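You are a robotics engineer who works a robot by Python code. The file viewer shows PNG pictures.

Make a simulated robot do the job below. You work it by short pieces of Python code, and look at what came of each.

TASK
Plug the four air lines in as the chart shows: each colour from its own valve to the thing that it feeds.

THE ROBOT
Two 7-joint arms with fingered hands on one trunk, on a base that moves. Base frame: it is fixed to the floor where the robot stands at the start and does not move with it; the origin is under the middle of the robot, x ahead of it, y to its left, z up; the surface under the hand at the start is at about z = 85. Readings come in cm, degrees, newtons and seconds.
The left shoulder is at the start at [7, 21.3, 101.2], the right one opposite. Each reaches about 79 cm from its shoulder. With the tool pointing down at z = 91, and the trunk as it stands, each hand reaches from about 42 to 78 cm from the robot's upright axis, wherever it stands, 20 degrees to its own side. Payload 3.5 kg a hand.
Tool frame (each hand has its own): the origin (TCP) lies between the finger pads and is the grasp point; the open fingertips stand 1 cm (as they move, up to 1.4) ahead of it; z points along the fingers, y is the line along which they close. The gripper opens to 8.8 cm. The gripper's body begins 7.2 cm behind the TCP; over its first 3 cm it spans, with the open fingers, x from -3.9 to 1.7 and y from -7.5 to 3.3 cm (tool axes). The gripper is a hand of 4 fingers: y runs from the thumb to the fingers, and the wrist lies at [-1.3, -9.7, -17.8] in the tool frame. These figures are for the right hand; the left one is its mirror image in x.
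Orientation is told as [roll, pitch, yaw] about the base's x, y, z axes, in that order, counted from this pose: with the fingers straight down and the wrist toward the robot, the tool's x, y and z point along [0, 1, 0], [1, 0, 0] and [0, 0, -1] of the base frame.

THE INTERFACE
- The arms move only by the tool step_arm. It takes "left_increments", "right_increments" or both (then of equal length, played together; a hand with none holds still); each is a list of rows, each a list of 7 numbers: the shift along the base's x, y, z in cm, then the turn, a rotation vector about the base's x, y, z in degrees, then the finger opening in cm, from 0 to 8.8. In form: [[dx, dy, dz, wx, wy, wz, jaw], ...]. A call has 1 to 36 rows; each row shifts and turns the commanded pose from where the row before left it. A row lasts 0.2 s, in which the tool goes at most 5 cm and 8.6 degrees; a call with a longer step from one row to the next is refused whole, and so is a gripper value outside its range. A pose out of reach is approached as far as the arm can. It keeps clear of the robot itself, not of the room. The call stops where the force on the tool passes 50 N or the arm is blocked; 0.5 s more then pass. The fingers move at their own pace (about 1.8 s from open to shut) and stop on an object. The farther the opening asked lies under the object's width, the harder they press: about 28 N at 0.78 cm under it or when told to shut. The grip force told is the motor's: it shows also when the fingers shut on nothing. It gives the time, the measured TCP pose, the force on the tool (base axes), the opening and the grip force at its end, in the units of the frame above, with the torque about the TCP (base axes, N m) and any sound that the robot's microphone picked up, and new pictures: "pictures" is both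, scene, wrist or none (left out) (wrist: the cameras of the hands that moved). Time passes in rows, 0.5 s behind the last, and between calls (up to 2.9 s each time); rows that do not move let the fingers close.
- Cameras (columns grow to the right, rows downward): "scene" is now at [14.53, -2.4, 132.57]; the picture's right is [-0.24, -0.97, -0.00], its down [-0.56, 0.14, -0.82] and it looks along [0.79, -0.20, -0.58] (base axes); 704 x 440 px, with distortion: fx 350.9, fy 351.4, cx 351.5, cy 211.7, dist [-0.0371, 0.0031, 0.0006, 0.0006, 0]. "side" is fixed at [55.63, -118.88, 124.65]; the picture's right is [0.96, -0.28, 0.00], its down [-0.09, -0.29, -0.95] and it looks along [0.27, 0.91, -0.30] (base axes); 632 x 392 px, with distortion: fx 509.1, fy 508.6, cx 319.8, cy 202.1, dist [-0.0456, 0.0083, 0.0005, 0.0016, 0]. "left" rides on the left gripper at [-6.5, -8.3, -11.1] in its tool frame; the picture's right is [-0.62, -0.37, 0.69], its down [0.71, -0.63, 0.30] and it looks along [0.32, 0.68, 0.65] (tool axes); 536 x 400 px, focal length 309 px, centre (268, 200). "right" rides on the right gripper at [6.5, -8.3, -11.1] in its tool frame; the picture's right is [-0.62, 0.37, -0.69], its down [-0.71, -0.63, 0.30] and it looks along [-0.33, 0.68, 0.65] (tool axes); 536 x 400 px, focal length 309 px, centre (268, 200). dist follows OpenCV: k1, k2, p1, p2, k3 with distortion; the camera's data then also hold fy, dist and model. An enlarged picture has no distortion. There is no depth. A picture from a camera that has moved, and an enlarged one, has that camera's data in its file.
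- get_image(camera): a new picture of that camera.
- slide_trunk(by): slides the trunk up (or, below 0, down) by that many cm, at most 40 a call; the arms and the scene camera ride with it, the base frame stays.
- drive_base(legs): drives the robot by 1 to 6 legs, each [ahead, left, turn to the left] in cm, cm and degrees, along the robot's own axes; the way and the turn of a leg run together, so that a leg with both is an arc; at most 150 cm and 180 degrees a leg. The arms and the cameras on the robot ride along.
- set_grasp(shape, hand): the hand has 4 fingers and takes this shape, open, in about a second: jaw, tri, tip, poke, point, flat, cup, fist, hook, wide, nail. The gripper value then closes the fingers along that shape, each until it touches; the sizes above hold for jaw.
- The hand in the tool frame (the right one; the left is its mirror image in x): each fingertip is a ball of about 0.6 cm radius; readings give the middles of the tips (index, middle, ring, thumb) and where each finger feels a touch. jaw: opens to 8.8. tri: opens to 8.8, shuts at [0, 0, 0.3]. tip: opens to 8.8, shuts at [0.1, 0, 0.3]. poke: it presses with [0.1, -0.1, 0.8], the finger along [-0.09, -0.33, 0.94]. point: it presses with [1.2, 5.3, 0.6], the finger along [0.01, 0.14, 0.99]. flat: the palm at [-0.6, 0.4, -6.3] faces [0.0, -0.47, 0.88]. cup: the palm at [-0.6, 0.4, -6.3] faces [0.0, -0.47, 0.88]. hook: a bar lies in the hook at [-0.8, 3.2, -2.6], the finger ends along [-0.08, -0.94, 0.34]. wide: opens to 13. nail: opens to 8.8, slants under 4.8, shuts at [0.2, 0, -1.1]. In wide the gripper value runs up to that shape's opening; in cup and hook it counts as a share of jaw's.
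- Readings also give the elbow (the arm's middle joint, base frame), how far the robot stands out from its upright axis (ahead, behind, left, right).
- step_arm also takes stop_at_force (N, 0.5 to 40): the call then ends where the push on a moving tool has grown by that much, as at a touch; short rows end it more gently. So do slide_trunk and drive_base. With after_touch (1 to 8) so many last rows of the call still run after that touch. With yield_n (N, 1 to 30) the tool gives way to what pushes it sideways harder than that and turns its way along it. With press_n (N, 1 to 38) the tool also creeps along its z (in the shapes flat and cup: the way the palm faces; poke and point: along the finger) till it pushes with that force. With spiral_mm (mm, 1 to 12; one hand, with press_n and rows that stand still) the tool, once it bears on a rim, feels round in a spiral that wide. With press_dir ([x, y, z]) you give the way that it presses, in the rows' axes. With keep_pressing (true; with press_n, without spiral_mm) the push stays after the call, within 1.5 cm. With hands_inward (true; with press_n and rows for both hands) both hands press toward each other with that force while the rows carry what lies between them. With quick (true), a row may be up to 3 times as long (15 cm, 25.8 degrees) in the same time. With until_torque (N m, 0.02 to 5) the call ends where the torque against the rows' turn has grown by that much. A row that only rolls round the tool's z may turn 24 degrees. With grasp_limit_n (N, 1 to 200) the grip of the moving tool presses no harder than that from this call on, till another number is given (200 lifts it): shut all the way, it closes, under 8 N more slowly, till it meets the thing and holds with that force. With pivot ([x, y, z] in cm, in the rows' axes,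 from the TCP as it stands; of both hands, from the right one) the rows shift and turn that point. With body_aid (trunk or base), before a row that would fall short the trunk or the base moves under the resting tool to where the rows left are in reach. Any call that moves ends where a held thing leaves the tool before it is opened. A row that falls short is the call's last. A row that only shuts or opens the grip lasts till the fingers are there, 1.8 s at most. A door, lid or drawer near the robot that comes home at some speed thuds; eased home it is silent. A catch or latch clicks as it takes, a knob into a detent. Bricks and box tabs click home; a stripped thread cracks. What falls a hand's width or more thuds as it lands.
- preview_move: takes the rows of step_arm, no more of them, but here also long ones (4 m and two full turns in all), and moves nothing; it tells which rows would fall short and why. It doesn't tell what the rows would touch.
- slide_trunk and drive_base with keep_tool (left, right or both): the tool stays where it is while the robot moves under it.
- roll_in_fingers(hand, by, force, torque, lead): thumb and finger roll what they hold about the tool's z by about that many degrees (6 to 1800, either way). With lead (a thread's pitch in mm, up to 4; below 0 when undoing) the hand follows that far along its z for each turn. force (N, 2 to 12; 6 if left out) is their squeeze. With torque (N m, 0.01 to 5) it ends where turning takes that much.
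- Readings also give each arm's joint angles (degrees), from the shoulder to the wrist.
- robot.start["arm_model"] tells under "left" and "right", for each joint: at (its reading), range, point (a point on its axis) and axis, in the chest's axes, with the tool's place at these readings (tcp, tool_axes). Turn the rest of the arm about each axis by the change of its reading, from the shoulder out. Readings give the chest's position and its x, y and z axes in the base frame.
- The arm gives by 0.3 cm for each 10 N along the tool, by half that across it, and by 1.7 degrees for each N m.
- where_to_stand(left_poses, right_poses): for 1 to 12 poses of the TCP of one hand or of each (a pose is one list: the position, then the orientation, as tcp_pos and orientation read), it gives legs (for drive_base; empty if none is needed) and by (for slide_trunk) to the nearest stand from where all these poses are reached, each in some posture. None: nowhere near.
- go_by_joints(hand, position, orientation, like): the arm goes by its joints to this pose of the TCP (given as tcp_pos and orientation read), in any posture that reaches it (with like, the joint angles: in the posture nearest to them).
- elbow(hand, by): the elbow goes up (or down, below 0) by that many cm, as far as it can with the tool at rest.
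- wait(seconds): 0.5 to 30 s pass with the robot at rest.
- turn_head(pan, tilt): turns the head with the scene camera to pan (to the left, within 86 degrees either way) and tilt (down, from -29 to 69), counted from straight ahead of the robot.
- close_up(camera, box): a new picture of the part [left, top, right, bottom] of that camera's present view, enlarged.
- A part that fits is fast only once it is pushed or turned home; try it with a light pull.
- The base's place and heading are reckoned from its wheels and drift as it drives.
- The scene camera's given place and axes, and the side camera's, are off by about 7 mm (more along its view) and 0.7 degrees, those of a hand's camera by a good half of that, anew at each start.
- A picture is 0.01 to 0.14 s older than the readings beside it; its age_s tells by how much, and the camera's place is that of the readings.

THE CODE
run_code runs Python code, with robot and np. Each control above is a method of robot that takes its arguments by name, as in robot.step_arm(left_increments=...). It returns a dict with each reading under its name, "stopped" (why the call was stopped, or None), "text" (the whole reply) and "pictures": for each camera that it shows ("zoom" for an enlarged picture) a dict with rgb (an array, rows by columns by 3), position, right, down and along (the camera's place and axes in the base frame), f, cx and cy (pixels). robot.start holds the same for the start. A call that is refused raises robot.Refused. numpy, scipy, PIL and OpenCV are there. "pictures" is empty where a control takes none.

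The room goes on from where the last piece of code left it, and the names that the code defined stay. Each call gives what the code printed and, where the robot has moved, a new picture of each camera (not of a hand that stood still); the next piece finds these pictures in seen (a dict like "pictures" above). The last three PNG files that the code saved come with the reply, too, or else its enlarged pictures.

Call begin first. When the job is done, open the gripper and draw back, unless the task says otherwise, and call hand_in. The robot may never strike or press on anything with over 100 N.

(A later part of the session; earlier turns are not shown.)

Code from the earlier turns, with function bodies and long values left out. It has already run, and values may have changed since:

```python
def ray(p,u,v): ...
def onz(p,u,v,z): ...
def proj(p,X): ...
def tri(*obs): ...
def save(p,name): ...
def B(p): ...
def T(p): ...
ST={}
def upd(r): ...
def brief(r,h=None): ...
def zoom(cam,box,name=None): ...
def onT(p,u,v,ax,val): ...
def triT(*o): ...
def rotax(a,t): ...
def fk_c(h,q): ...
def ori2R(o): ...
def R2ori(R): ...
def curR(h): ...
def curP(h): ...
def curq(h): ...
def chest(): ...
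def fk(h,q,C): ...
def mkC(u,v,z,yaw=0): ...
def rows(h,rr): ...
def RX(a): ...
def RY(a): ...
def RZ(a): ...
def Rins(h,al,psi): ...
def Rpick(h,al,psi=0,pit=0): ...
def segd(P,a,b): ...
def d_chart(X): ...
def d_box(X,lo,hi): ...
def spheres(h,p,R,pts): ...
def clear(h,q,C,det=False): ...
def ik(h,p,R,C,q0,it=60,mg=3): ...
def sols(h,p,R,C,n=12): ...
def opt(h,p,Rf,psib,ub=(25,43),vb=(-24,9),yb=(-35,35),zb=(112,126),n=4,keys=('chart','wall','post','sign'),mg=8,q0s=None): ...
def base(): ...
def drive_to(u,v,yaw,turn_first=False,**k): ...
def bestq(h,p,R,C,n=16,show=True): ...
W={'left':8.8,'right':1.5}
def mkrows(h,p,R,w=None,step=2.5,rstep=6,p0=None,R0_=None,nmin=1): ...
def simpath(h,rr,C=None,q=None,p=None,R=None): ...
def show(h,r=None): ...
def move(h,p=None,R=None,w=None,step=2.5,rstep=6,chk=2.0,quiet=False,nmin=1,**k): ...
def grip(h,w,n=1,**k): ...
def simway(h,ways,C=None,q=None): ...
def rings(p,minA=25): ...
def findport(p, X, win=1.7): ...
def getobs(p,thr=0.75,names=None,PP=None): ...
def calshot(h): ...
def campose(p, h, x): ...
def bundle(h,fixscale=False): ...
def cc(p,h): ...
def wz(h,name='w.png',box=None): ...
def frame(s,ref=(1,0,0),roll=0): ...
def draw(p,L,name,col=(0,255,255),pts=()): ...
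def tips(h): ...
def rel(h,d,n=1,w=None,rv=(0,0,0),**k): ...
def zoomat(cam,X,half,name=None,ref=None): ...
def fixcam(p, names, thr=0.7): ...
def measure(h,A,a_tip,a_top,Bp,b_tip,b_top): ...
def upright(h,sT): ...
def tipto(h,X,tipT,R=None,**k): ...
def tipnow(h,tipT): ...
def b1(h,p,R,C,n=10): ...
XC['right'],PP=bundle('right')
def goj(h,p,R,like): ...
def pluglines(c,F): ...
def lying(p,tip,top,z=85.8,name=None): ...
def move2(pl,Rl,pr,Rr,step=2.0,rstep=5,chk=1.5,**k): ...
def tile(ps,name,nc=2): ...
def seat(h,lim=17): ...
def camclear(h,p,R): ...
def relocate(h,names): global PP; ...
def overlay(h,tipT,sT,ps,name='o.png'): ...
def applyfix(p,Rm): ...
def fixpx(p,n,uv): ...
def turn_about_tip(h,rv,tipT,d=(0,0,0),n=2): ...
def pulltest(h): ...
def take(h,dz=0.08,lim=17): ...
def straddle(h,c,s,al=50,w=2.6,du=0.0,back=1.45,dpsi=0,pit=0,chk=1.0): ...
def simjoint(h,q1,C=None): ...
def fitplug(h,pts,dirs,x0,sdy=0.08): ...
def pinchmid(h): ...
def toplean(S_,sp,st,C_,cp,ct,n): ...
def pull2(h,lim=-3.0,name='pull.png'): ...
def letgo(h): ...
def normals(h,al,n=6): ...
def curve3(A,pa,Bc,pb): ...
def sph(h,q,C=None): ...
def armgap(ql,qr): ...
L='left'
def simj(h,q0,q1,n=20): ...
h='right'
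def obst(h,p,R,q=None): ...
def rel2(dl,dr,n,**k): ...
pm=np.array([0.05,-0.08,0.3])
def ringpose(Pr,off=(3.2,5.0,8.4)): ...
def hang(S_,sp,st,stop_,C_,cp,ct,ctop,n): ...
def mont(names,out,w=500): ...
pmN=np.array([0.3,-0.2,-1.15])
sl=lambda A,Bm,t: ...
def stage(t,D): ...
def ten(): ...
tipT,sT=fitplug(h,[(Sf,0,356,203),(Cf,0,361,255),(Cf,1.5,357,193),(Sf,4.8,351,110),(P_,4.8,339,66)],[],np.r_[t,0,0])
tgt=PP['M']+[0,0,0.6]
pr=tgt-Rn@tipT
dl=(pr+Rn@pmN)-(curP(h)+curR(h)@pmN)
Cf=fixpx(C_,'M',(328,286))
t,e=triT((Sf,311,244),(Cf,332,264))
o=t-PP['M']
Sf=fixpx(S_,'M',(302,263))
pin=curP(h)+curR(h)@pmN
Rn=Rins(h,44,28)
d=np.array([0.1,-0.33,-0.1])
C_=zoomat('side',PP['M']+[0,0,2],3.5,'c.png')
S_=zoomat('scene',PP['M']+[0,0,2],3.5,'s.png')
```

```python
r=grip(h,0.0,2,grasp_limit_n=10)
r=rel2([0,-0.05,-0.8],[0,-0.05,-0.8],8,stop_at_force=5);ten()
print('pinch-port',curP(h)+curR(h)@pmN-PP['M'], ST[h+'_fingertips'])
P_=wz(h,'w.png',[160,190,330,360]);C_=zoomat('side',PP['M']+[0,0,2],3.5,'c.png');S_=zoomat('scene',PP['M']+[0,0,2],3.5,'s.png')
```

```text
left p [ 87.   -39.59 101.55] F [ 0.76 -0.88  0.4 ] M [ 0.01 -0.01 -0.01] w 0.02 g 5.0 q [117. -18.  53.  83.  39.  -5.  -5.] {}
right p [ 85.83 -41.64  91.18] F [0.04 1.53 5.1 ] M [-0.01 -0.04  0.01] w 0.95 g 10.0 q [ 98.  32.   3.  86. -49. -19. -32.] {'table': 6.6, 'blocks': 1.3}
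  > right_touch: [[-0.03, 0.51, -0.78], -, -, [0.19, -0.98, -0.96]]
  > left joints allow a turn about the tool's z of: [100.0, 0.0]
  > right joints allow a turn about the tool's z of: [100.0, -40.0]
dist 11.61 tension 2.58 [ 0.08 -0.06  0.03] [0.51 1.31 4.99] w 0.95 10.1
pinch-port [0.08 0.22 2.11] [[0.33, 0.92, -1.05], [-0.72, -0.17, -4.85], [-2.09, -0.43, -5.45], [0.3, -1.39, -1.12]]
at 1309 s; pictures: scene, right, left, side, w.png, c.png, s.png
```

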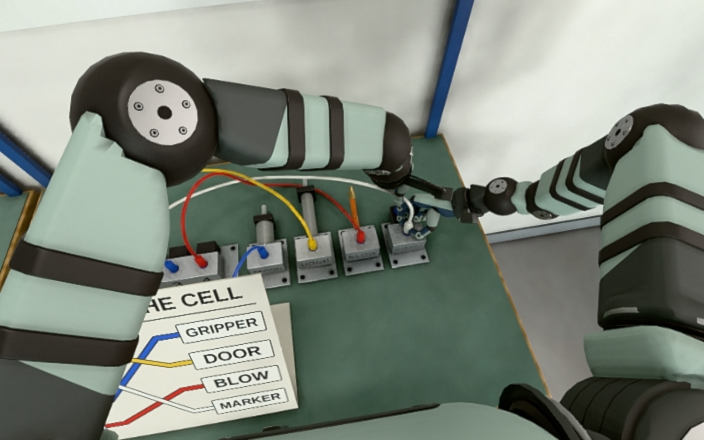

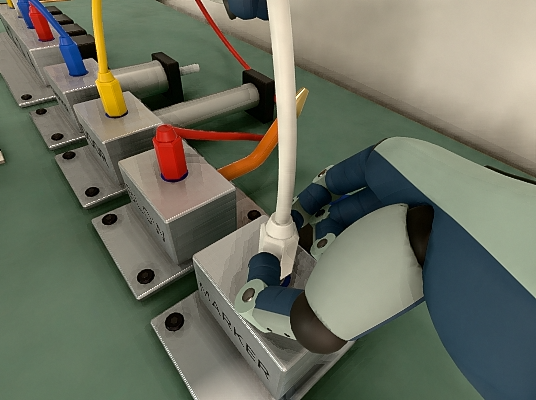

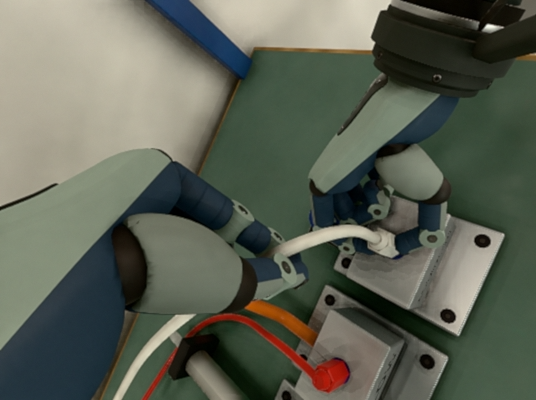

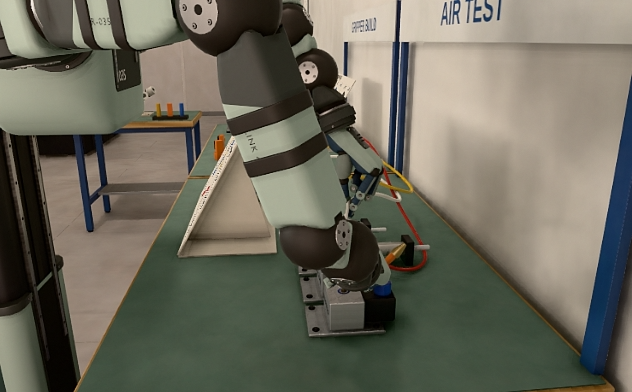

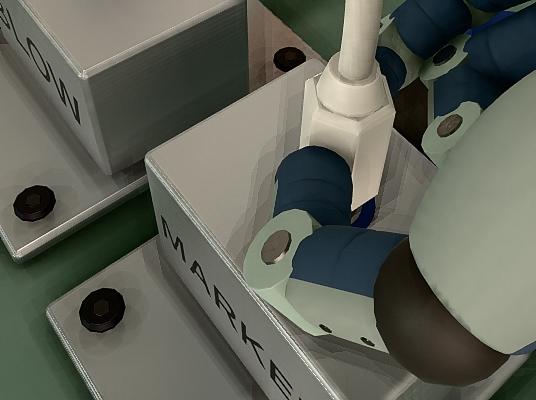

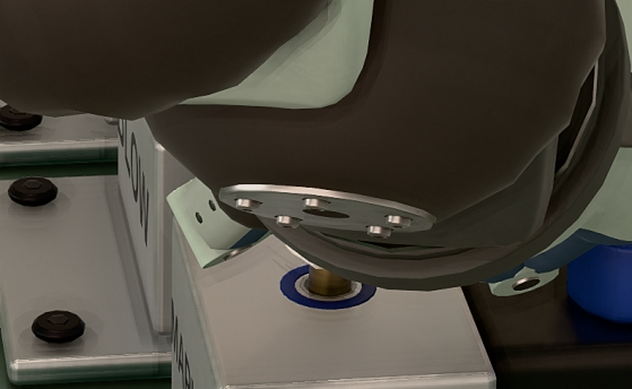

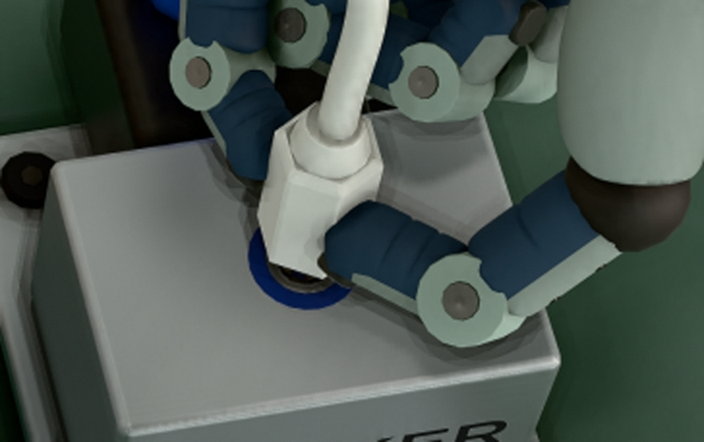

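```python
rel(h,[0,0.03,0.13],n=2)
r=grip(h,2.6,4);show(h,r)
move(h,curP(h)-2.5*curR(h)[:,2]+[0,0,0.6],step=0.4,stop_at_force=3)
move(h,curP(h)-3.5*curR(h)[:,2]+[0,-0.5,0.0],step=0.7,stop_at_force=3)
print(armgap(curq(L),curq(h)))
C_=zoomat('side',PP['M']+[0,0,3],4.0,'c.png');S_=zoomat('scene',PP['M']+[0,0,3],4.0,'s.png')
```

```text
right p [ 85.8  -41.66  91.19] F [1.32 1.14 1.6 ] M [-0.02 -0.06 -0.01] w 0.94 g 9.8 q [ 98.  32.   3.  87. -49. -19. -32.] {'table': 6.6, 'blocks': 1.3}
  > right_touch: [[0.02, 0.51, -0.79], -, -, [0.18, -0.87, -1.03]]
  > right joints allow a turn about the tool's z of: [100.0, -40.0]
right p [ 85.83 -41.8   91.2 ] F [-0.7  -0.63  0.5 ] M [-0.02 -0.01  0.04] w 2.62 g 0.1 q [ 98.  32.   3.  87. -49. -19. -32.] {'table': 6.6, 'blocks': 1.3}
  > left_mean force: [0.13, 0.26, -0.12]
  > right_mean force: [0.48, 0.34, 0.66]
  > right joints allow a turn about the tool's z of: [100.0, -40.0]
right p [ 86.67 -43.34  93.58] F [ 0.04  1.53 -0.2 ] M [-0.01 -0.01 -0.01] w 2.62 g 0.0 q [102.  34.   2.  86. -49. -22. -30.] {'table': 8.9, 'blocks': 3.6}
  > right joints allow a turn about the tool's z of: [180.0, -40.0]
right p [ 87.76 -45.95  95.99] F [0.56 0.3  0.8 ] M [-0.02  0.05  0.03] w 2.62 g 0.2 q [106.  36.   0.  84. -50. -28. -27.] {'table': 11.4, 'blocks': 6.5}
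  > right joints allow a turn about the tool's z of: [180.0, -40.0]
(6.1, (np.int64(20), np.int64(20)))
at 1315 s; pictures: scene, right, side, c.png, s.png
```

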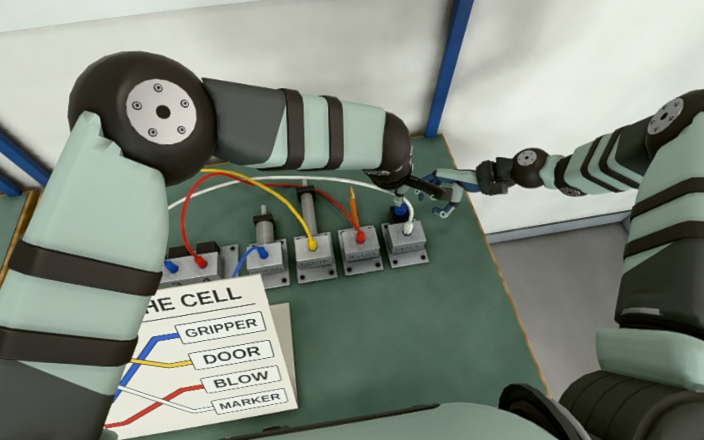

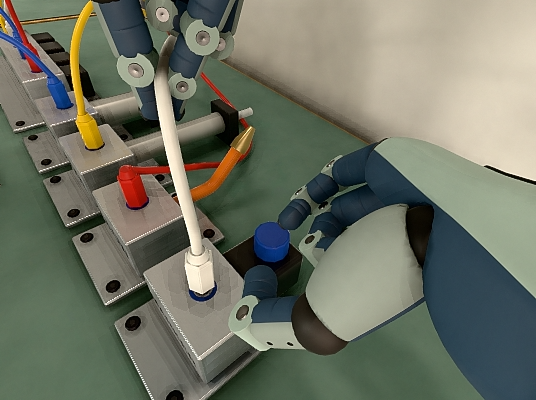

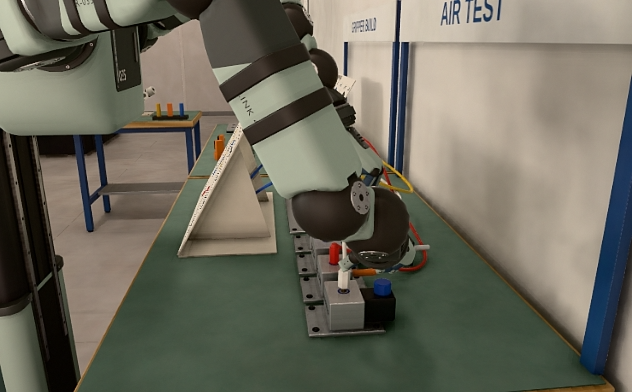

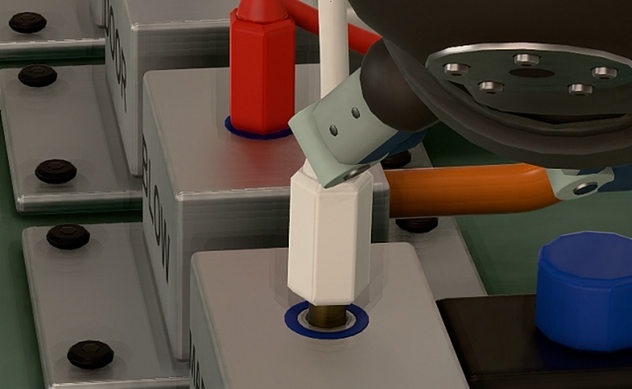

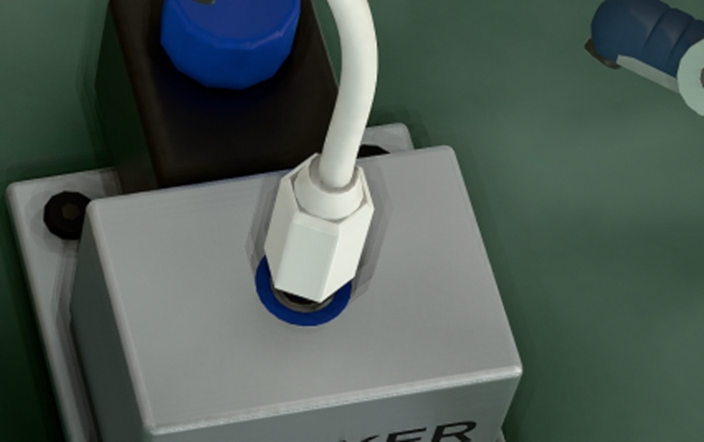

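```python
Sf=fixpx(S_,'M',(304,284))
cs=np.array([onT(Sf,*uv,2,92.95) for uv in[(296,212),(339,227),(373,208),(361,168),(317,153),(280,178)]]);m=cs.mean(0);print(m-PP['M'])
an=np.degrees(np.arctan2(cs[:,1]-m[1],cs[:,0]-m[0]));print(an,(an+30)%60,np.linalg.norm(cs-m,axis=1))
r=robot.set_grasp(shape='tip',hand=h);upd(r);W[h]=8.8
r=grip(h,3.0,3);show(h,r);print(ST[h+'_fingertips'])
for ps in(20,30,40,50):
    R=Rins(h,44,ps);pp=PP['M']+[0,0,1.5]-R@pm;q,e=ik(h,pp,R,chest(),curq(h));print(ps,obst(h,pp,R),armgap(curq(L),q))
```

```text
[ 0.37 -0.13  2.85]
[ 115.84 -179.22 -123.99  -63.42   -0.84   62.52] [25.84 30.78 26.01 26.58 29.16 32.52] [0.75 0.76 0.86 0.8  0.8  0.88]
right p [ 87.76 -45.95  95.96] F [-0.33 -0.46  0.3 ] M [ 0.   -0.01 -0.01] w 3.08 g 0.0 q [106.  36.   0.  84. -50. -28. -27.] {'table': 11.4, 'blocks': 6.5}
  > left_mean force: [0.19, 0.03, -0.32]
  > right_mean force: [0.08, -0.17, -0.04]
  > right joints allow a turn about the tool's z of: [180.0, -40.0]
[[0.02, 2.08, 0.18], [-0.68, -0.25, -3.9], [-2.1, -0.55, -4.7], [0.03, -2.18, 0.19]]
20 {'e': 0, 'nozzle': (11.7, 20), 'knob': (2.0, 20), 'cyl': (19.4, 20), 'blk': (2.0, 21), 'table': (7.0, 21)} (7.1, (np.int64(20), np.int64(18)))
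30 {'e': 0, 'nozzle': (11.0, 20), 'knob': (1.8, 20), 'cyl': (18.8, 20), 'blk': (1.9, 21), 'table': (7.0, 21)} (6.7, (np.int64(20), np.int64(18)))
40 {'e': 0, 'nozzle': (10.5, 20), 'knob': (1.7, 20), 'cyl': (18.1, 20), 'blk': (1.9, 21), 'table': (7.0, 21)} (6.3, (np.int64(20), np.int64(17)))
50 {'e': 0, 'nozzle': (9.9, 20), 'knob': (1.7, 18), 'cyl': (17.5, 20), 'blk': (2.0, 21), 'table': (7.0, 21)} (5.8, (np.int64(20), np.int64(17)))
at 1318 s; pictures: scene, right, side
```

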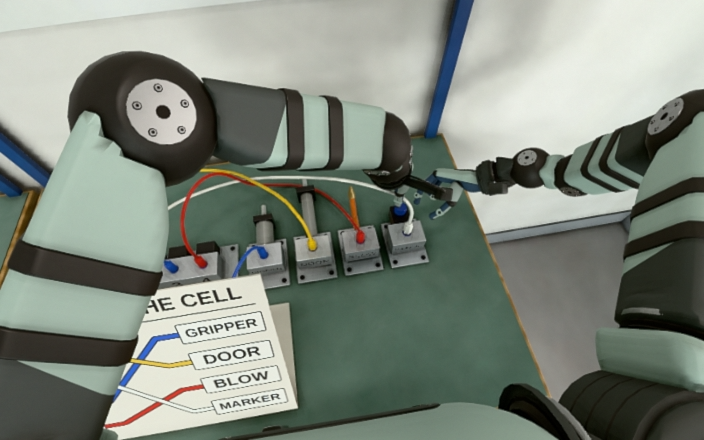

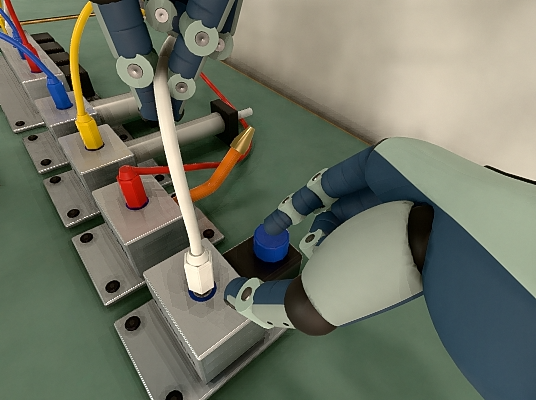

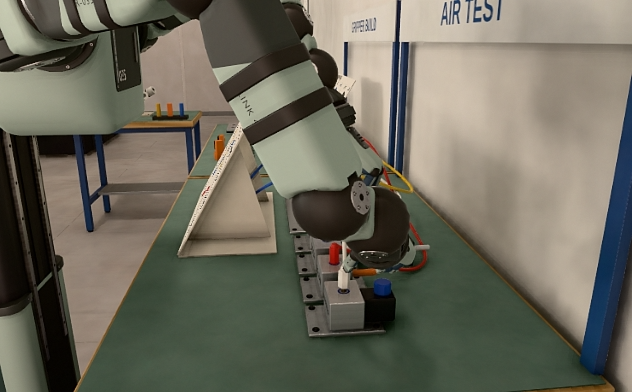

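```python
R=Rins(h,45,28);pp=PP['M']+[0.05,0.1,2.15]-R@pm
move(h,pp-2.5*R[:,2],R,step=0.7,rstep=2,stop_at_force=3)
move(h,pp,R,step=0.35,stop_at_force=3)
r=grip(h,2.2,3)
P_=wz(h,'w.png');C_=zoomat('side',PP['M']+[0,0,2],3.5,'c.png');S_=zoomat('scene',PP['M']+[0,0,2],3.5,'s.png');print(tips(h))
```

```text
right p [ 86.96 -44.17  94.19] F [ 0.53 -0.72 -0.9 ] M [-0.03  0.01 -0.01] w 3.08 g 0.0 q [103.  35.   1.  86. -50. -24. -29.] {'table': 9.5, 'blocks': 4.2}
  > right joints allow a turn about the tool's z of: [180.0, -40.0]
right p [ 85.99 -42.4   92.27] F [ 0.05 -0.3  -1.1 ] M [0.01 0.02 0.  ] w 3.08 g 0.1 q [100.  34.   2.  87. -49. -20. -31.] {'table': 7.7, 'blocks': 2.4}
  > right joints allow a turn about the tool's z of: [180.0, -40.0]
[array([ 87.43, -41.43,  92.14]), array([ 84.43, -43.15,  92.17])]
at 1323 s; pictures: scene, right, side, w.png, c.png, s.png
```

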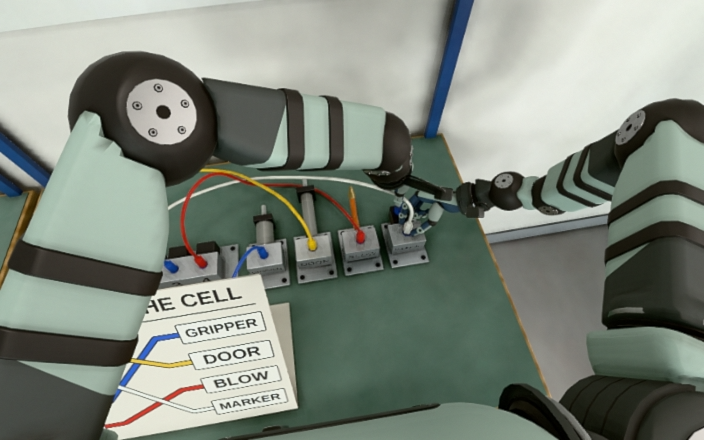

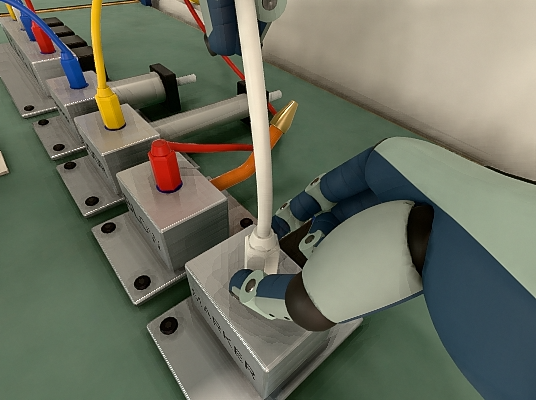

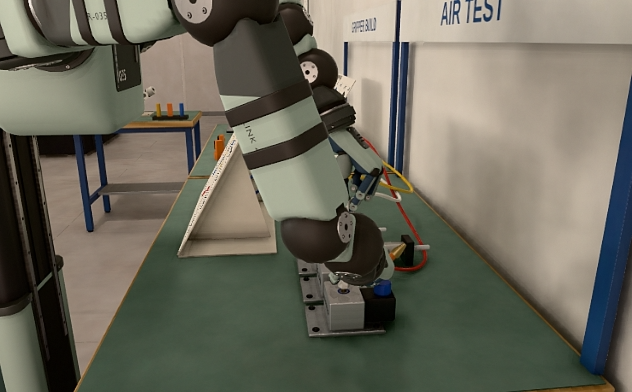

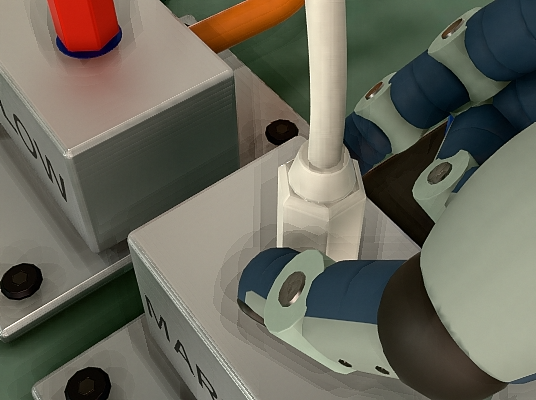

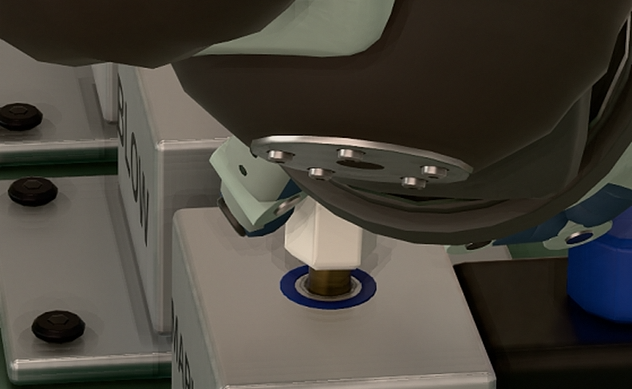

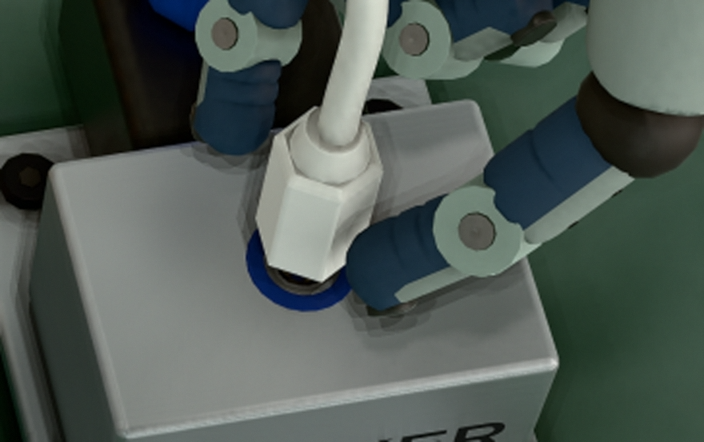

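```python
rel(h,[-0.08,-0.08,0],n=1)
r=grip(h,0.0,4,grasp_limit_n=6);show(h,r);normals(h,45,3)
r=grip(h,0.0,4,grasp_limit_n=14);show(h,r);normals(h,45,3)
P_=wz(h,'w.png');C_=zoomat('side',PP['M']+[0,0,2],3.5,'c.png');S_=zoomat('scene',PP['M']+[0,0,2],3.5,'s.png');print(tips(h))
```

```text
right p [ 85.98 -42.43  92.41] F [-1.12  0.01  0.3 ] M [-0.04  0.01 -0.04] w 2.25 g 0.0 q [100.  34.   2.  87. -49. -20. -31.] {'table': 7.7, 'blocks': 2.4}
  > right joints allow a turn about the tool's z of: [180.0, -40.0]
right p [ 85.99 -42.44  92.43] F [0.38 0.17 0.8 ] M [ 0.   -0.01  0.03] w 0.94 g 5.7 q [100.  34.   2.  87. -49. -20. -31.] {'table': 7.7, 'blocks': 2.4}
  > left_mean force: [0.21, -0.02, -0.32]
  > right_mean force: [0.07, -0.23, 0.09]
  > right_touch: [[0.01, 0.69, 0.35], -, -, [0.07, -0.84, 0.2]]
  > right joints allow a turn about the tool's z of: [180.0, -40.0]
[[ 0.01  0.7   0.42]
 [-0.02 -0.83  0.22]
 [ 0.04  1.03  0.42]
 [-0.01 -1.27  0.15]] g 6.1 w 0.94
outward comps -0.018856180831641266 0.0400693842672377 sep 1.5266666666666668
right p [ 86.09 -42.48  92.38] F [-0.01 -0.51 -0.3 ] M [-0.02 -0.    0.01] w 0.94 g 14.0 q [100.  33.   2.  87. -49. -20. -31.] {'table': 7.7, 'blocks': 2.4}
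  > left_mean force: [0.24, 0.15, -0.2]
  > right_mean force: [-0.44, -0.38, 0.09]
  > right_touch: [[-0.03, 0.64, 0.33], -, -, [-0.01, -0.8, 0.18]]
  > right joints allow a turn about the tool's z of: [180.0, -40.0]
[[-0.02  0.73  0.32]
 [ 0.1  -0.79  0.21]
 [ 0.14  1.    0.3 ]
 [ 0.09 -1.15  0.16]] g 14.0 w 0.94
outward comps -0.09663792676216153 0.042426406871192854 sep 1.5133333333333332
[array([ 86.66, -41.66,  92.26]), array([ 84.82, -42.78,  92.32])]
at 1328 s; pictures: scene, right, side, w.png, c.png, s.png
```

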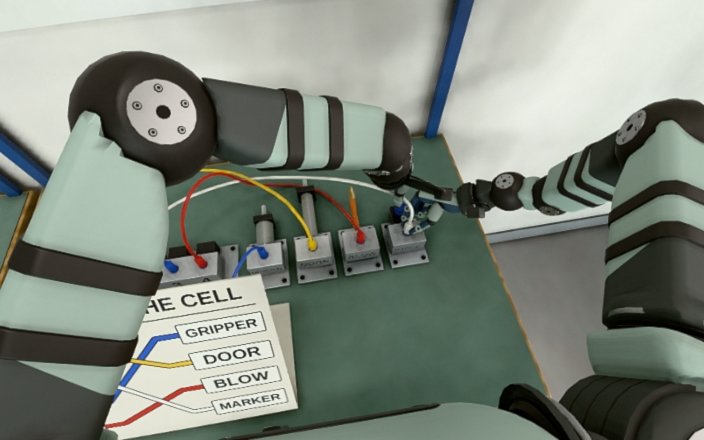

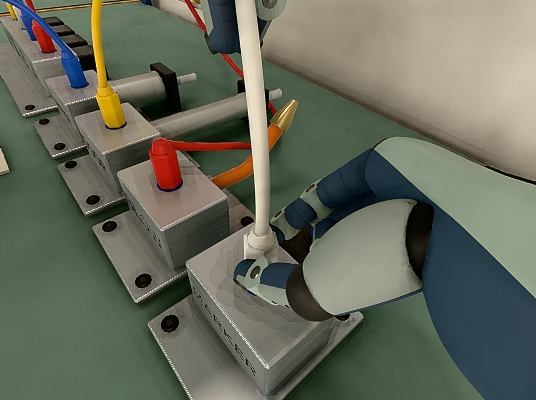

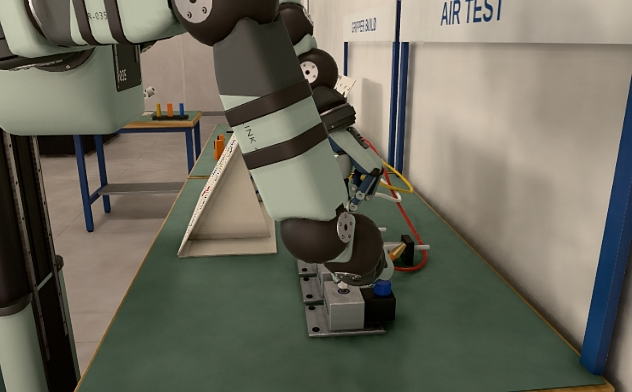

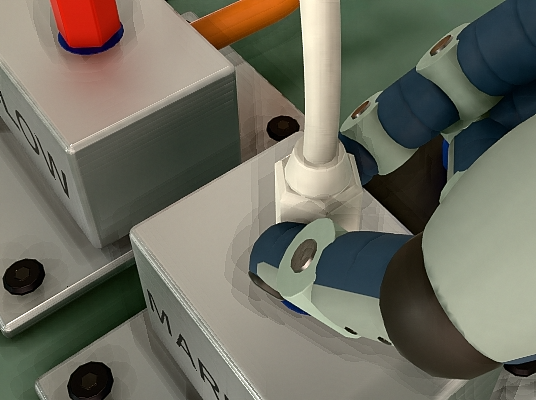

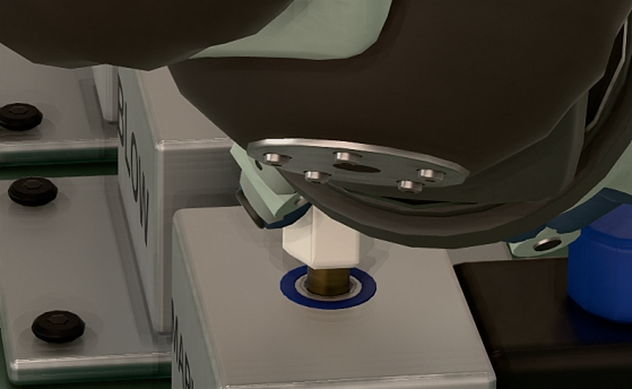

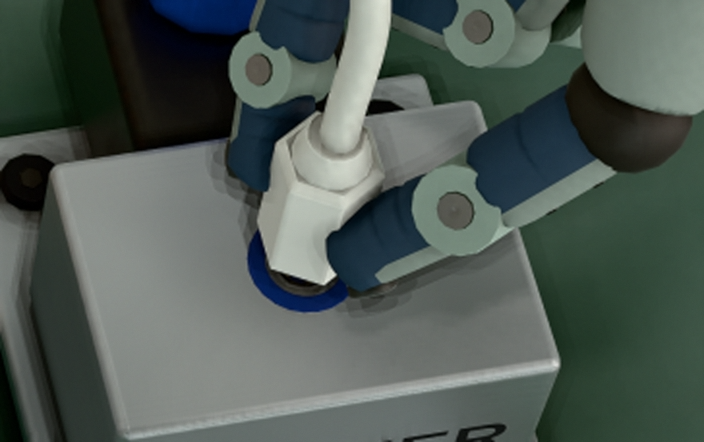

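```python
r=grip(h,0.0,4,grasp_limit_n=25);show(h,r);normals(h,45,2)
r=rel2([0,0,-0.6],[0.0,-0.1,-1.5],14,stop_at_force=20);print(r['stopped'])
P_=wz(h,'w.png');C_=zoomat('side',PP['M']+[0,0,2],3.5,'c.png');S_=zoomat('scene',PP['M']+[0,0,2],3.5,'s.png')
```

```text
right p [ 85.9  -42.41  92.37] F [ 1.08  0.19 -0.4 ] M [ 0.05 -0.   -0.01] w 0.74 g 24.9 q [100.  34.   2.  87. -49. -20. -31.] {'table': 7.7, 'blocks': 2.4}
  > left_mean force: [0.17, 0.28, -0.1]
  > right_mean force: [0.92, 0.04, 0.12]
  > right_touch: [[0.13, 0.66, 0.33], -, -, [0.08, -0.79, 0.15]]
  > right joints allow a turn about the tool's z of: [180.0, -40.0]
[[ 0.12  0.67  0.27]
 [ 0.06 -0.81  0.2 ]
 [ 0.14  1.    0.3 ]
 [ 0.08 -1.13  0.21]] g 24.8 w 0.74
outward comps -0.04242640687119284 -0.028284271247461894 sep 1.475
left p [ 86.9  -39.64 100.83] F [ 0.55 -0.82 -0.6 ] M [0.03 0.01 0.  ] w 0.02 g 5.5 q [116. -19.  52.  82.  38.  -4.  -5.] {}
right p [ 86.14 -42.47  91.59] F [-0.75  0.78 10.8 ] M [ 0.05 -0.    0.01] w 0.77 g 25.4 q [ 98.  34.   4.  84. -50. -21. -31.] {'table': 6.8, 'blocks': 1.5}
  > right_touch: [[0.06, 0.73, 0.3], -, -, [0.2, -0.73, 0.24]]
  > left joints allow a turn about the tool's z of: [100.0, 0.0]
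  > right joints allow a turn about the tool's z of: [170.0, -40.0]
  > heard: snap
None
at 1333 s; pictures: scene, right, left, side, w.png, c.png, s.png
```

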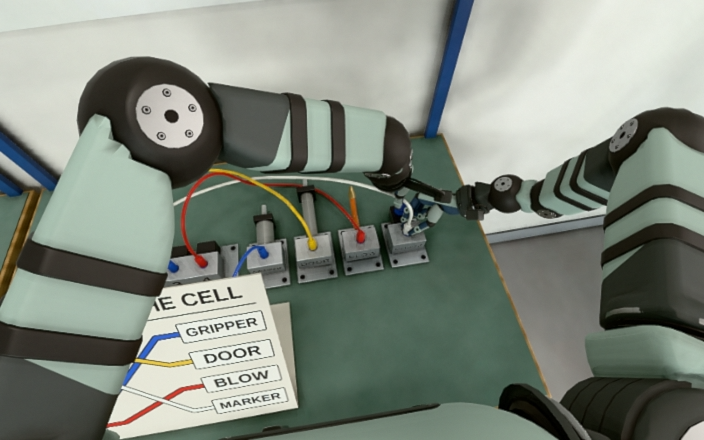

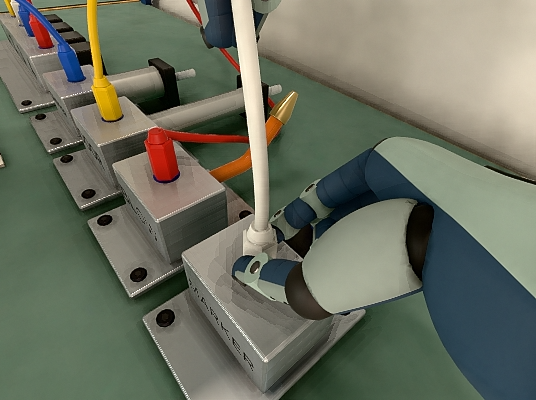

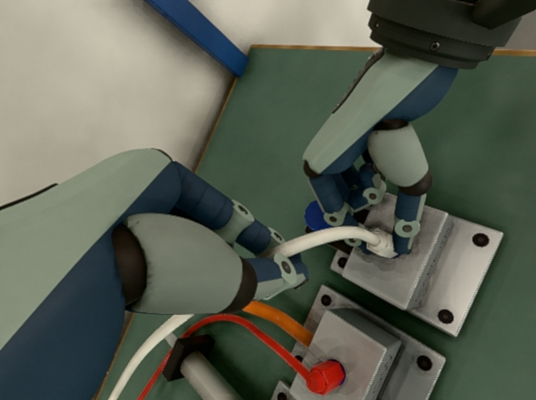

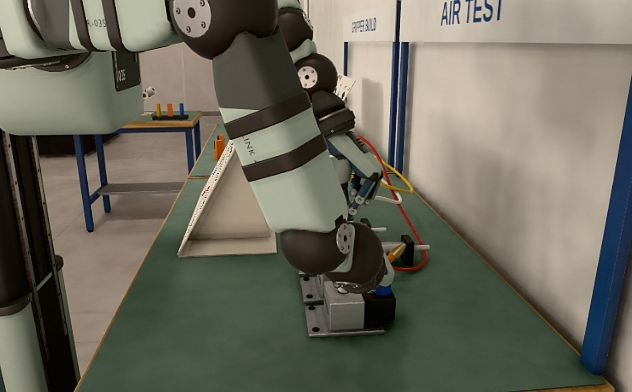

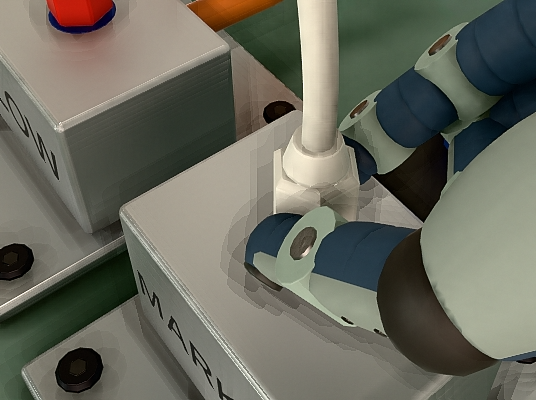

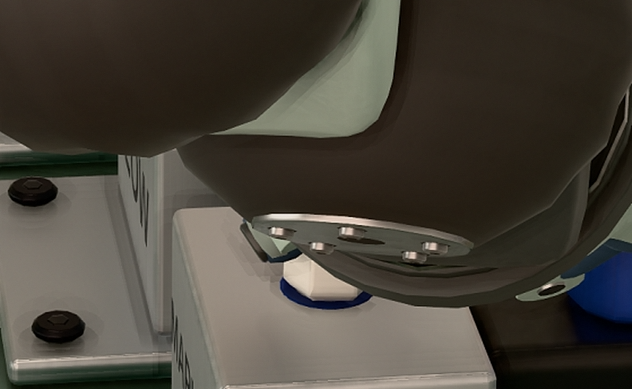

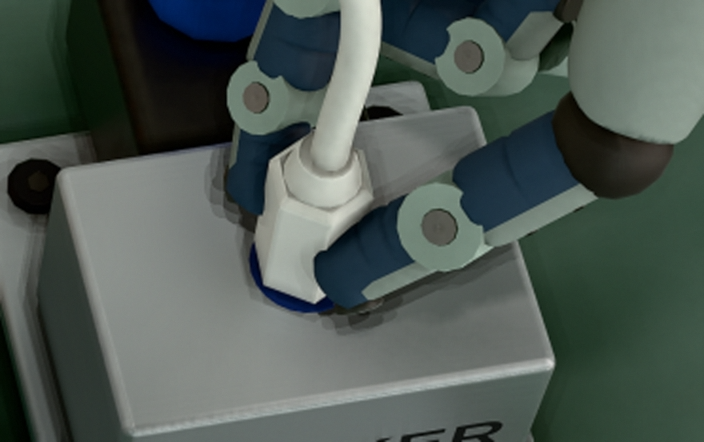

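```python
pull2(h)
letgo(h)
move(h,curP(h)+[0.5,-5,3],step=0.8,stop_at_force=4)
C_=zoomat('side',PP['M']+[0,0,3],4.0,'c.png');S_=zoomat('scene',PP['M']+[0,0,3],4.0,'s.png')
```

```text
pull [-0.54  0.19  8.53] rise 0.03
  pull [-1.29  2.32  6.54] rise -0.04
  pull [0.5  2.37 3.07] rise 0.09
  pull [0.31 3.05 1.68] rise 0.1
  pull [ 1.5   4.08 -0.12] rise 0.02
  pull [ 1.64  4.28 -0.19] rise 0.06
  pull [0.86 4.25 0.24] rise 0.06
  pull [ 0.09  4.67 -0.21] rise 0.24
  pull [ 0.11  3.3  -0.1 ] rise 0.25
  pull [ 0.79  3.01 -2.33] rise 0.28
  pull [ 0.53  3.07 -2.46] rise 0.27
  pull [ 1.11  3.51 -4.49] rise 0.33
right p [ 85.89 -42.77  91.76] F [-0.25  2.6   1.  ] M [-0.01 -0.    0.03] w 0.65 g 25.4 q [ 99.  34.   3.  86. -49. -21. -31.] {'table': 7.2, 'blocks': 1.9}
right p [ 86.08 -42.58  91.7 ] F [0.99 1.9  2.9 ] M [ 0.05 -0.03  0.03] w 0.69 g 24.9 q [ 98.  34.   3.  85. -50. -21. -31.] {'table': 7.0, 'blocks': 1.7}
  > right_touch: [[0.07, 0.66, 0.35], -, -, [0.24, -0.75, 0.23]]
  > right joints allow a turn about the tool's z of: [170.0, -40.0]
right p [ 86.06 -42.83  91.77] F [ 0.41 -0.03  0.8 ] M [0.02 0.   0.07] w 3.02 g 0.0 q [ 99.  34.   3.  86. -50. -21. -31.] {'table': 7.2, 'blocks': 1.9}
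  > left_mean force: [-0.03, -0.04, -0.17]
  > right_mean force: [0.65, 0.72, -0.06]
  > right joints allow a turn about the tool's z of: [180.0, -40.0]
right p [ 87.09 -44.67  94.78] F [-0.84  0.16  0.3 ] M [0.02 0.   0.  ] w 3.02 g 0.0 q [104.  36.   1.  86. -50. -25. -29.] {'table': 10.3, 'blocks': 5.1}
  > right joints allow a turn about the tool's z of: [180.0, -40.0]
right p [ 87.67 -49.68  97.85] F [1.07 0.29 0.5 ] M [0.   0.04 0.01] w 3.02 g 0.1 q [109.  41.  -2.  81. -52. -34. -26.] {'blocks': 9.6}
  > right joints allow a turn about the tool's z of: [180.0, -30.0]
at 1354 s; pictures: scene, right, side, pull.png, c.png, s.png
```

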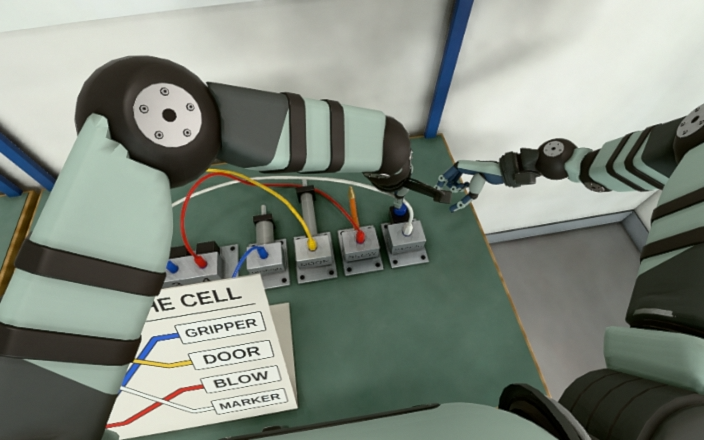

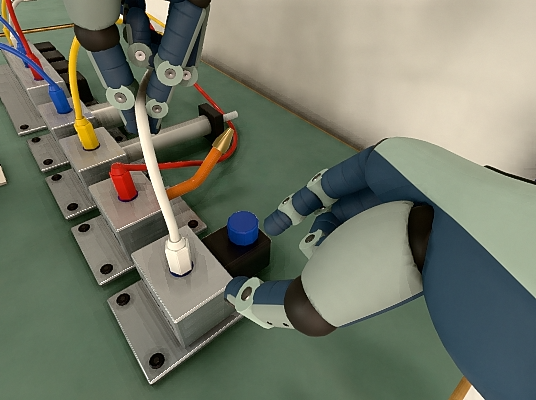

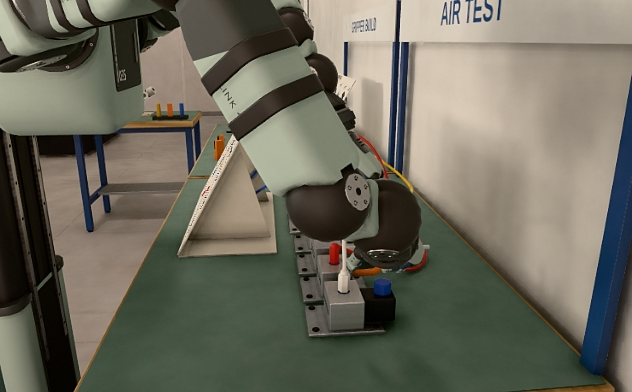

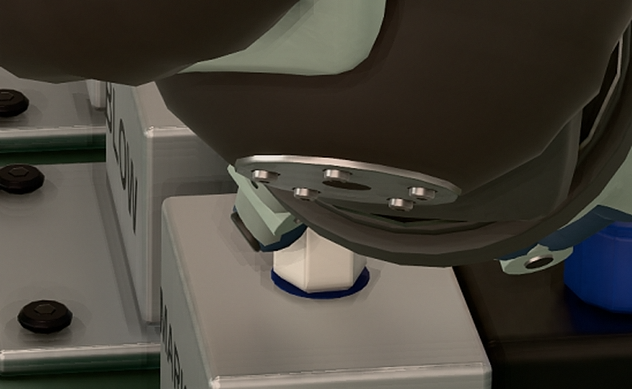

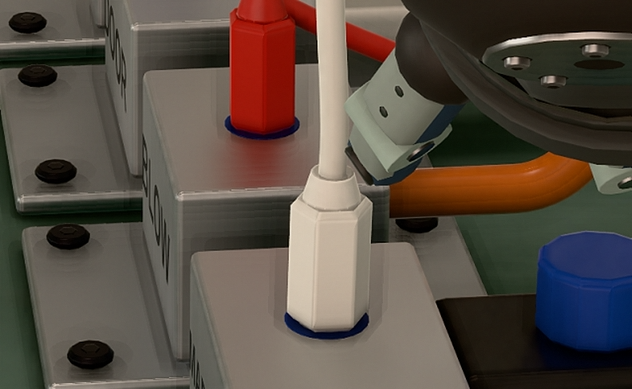

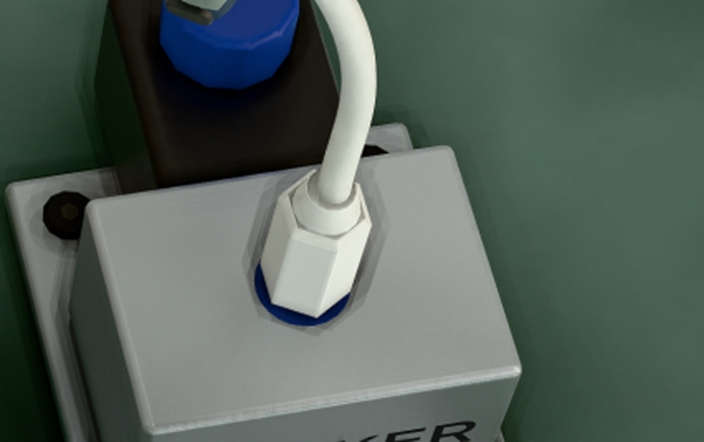

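```python
r=grip(L,1.5,3);r=grip(L,3.5,3);show(L,r)
move(L,curP(L)-3*curR(L)[:,2]+[0,0,1.0],step=0.6,stop_at_force=3)
move(L,curP(L)+[0,3,5],RZ(-25)@RY(10)@Rins(L,15,0),step=1,rstep=2,stop_at_force=3)
move(h,[88,-52,105],Rins(h,40,40),step=1.5,rstep=4,stop_at_force=5)
S_=zoom('scene',[130,120,470,332],'s.png');C_=zoom('side',[290,130,500,330],'c.png')
```

```text
left p [ 86.88 -39.63 100.88] F [-0.51  0.01  0.4 ] M [ 0.02 -0.02  0.01] w 3.33 g 0.1 q [117. -18.  52.  83.  38.  -4.  -5.] {}
  > left_mean force: [-0.17, 0.27, 0.02]
  > right_mean force: [-0.12, 0.07, -0.03]
  > left joints allow a turn about the tool's z of: [100.0, 0.0]
left p [ 87.49 -39.67 104.81] F [-0.31  0.05 -0.3 ] M [0.02 0.02 0.01] w 3.33 g 0.1 q [121. -17.  56.  82.  41.  -8.  -6.] {}
  > left joints allow a turn about the tool's z of: [100.0, 0.0]
left p [ 87.53 -36.6  109.94] F [-0.66  0.29 -0.5 ] M [0.01 0.01 0.01] w 3.33 g 0.1 q [124.  -2.  59.  93.  36.  -8.  -5.] {}
  > left joints allow a turn about the tool's z of: [120.0, -40.0]
right p [ 88.14 -51.94 104.99] F [ 0.18 -0.48 -0.6 ] M [-0.01 -0.01  0.  ] w 3.02 g 0.0 q [119.  40.  -5.  76. -54. -49. -24.] {}
  > right joints allow a turn about the tool's z of: [180.0, -30.0]
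at 1365 s; pictures: scene, right, left, side, s.png, c.png
```

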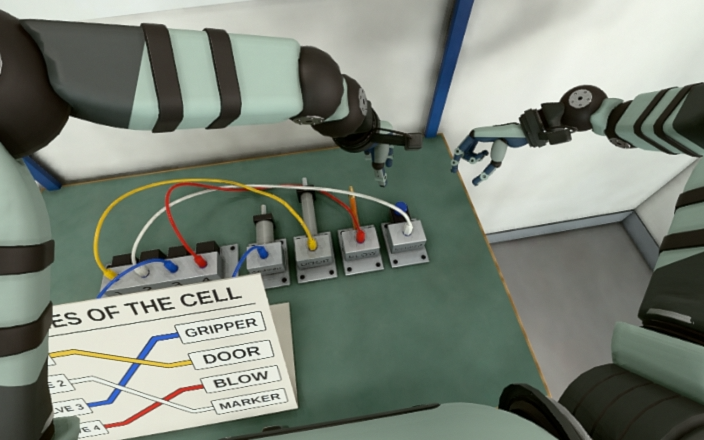

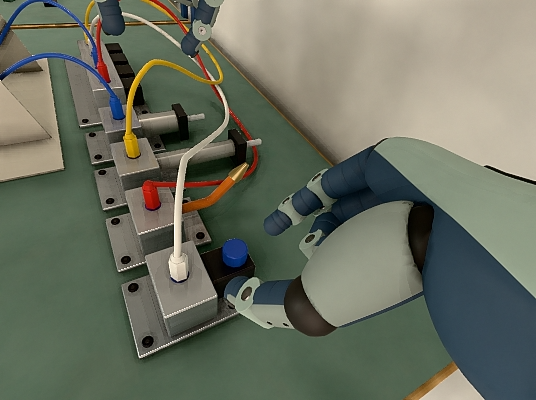

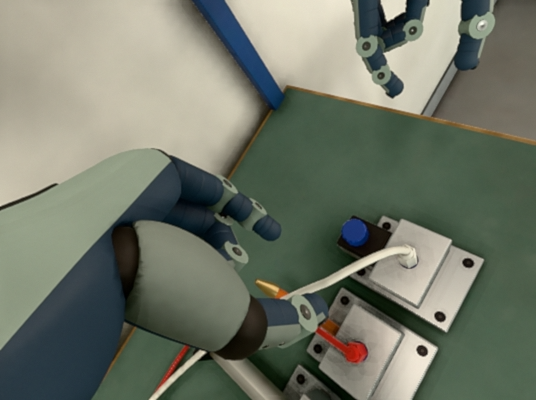

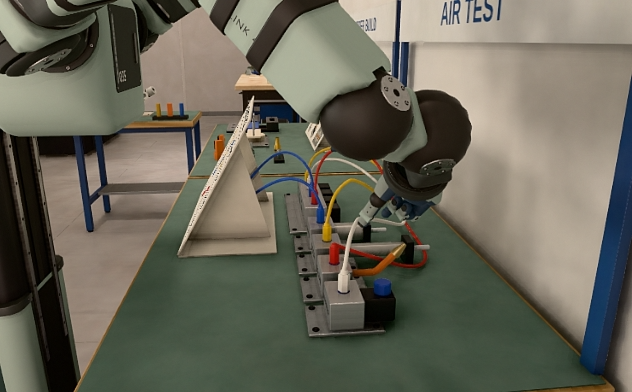

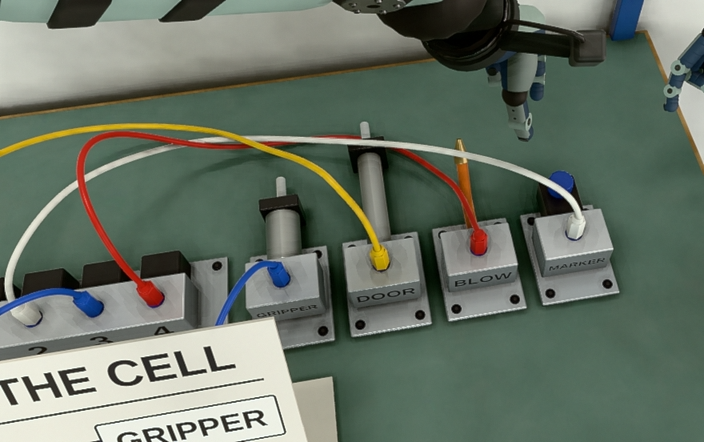

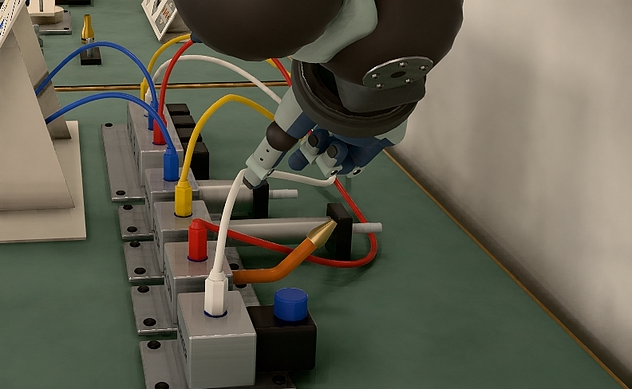

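```python
S2=zoomat('scene',PP['B']+[3,0,4],7.0,'s.png');C2=zoomat('side',PP['B']+[3,0,4],7.0,'c.png')
for ps in(-72,-60,-45):
  for al in(-40,-25,-10,5):
    R=RZ(ps)@Rins(L,al,0);out=[]
    for X in([89.3,-31.4,91.6],[86.3,-32.4,96.0]):
        q,e=ik(L,np.array(X),R,chest(),curq(L));d=clear(L,q,chest(),True);out.append((round(float(e),1),np.round(q).astype(int).tolist(),d['chart'][0],d['blocks'][0]))
    print(ps,al,out)
```

```text
-72 -40 [(0.0, [107, -20, 30, 100, 17, 45, -62], 2.6, 2.6), (0.0, [115, -20, 39, 109, 29, 45, -53], 5.8, 7.0)]
-72 -25 [(0.0, [108, -12, 30, 97, 6, 28, -66], 3.0, 3.0), (0.0, [116, -12, 37, 107, 13, 30, -60], 4.9, 7.4)]
-72 -10 [(0.0, [105, -4, 34, 91, 3, 10, -68], 5.1, 3.3), (0.0, [113, -3, 39, 101, 8, 13, -63], 5.7, 7.7)]
-72 5 [(0.0, [100, 1, 37, 82, 1, -10, -66], 7.2, 3.3), (0.0, [108, 3, 41, 93, 5, -5, -63], 7.4, 7.7)]
-60 -40 [(0.0, [101, -20, 40, 95, 42, 45, -47], 4.8, 2.6), (0.0, [107, -20, 50, 102, 55, 45, -38], 8.3, 7.0)]
-60 -25 [(0.0, [109, -18, 33, 96, 20, 31, -47], 4.4, 3.0), (0.0, [118, -18, 40, 105, 27, 31, -39], 7.2, 7.4)]
-60 -10 [(0.0, [106, -6, 35, 93, 10, 18, -54], 4.6, 3.3), (0.0, [114, -6, 41, 103, 16, 20, -48], 5.9, 7.7)]
-60 5 [(0.0, [101, 1, 38, 87, 4, 1, -56], 6.1, 3.3), (0.0, [109, 3, 42, 97, 9, 5, -52], 6.3, 7.7)]
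-45 -40 [(0.0, [90, -20, 53, 83, 66, 46, -38], 5.1, 2.6), (0.1, [93, -20, 63, 90, 81, 46, -30], 7.6, 7.0)]
-45 -25 [(0.0, [105, -20, 41, 91, 41, 30, -29], 6.6, 3.0), (0.0, [112, -20, 49, 99, 50, 29, -22], 9.8, 7.4)]
-45 -10 [(0.0, [107, -11, 37, 94, 22, 23, -34], 5.0, 3.3), (0.0, [115, -12, 43, 102, 29, 23, -26], 7.5, 7.7)]
-45 5 [(0.0, [103, 0, 39, 91, 11, 13, -41], 4.9, 3.3), (0.0, [110, 0, 44, 101, 17, 16, -35], 5.7, 7.7)]
at 1365 s; pictures: s.png, c.png
```

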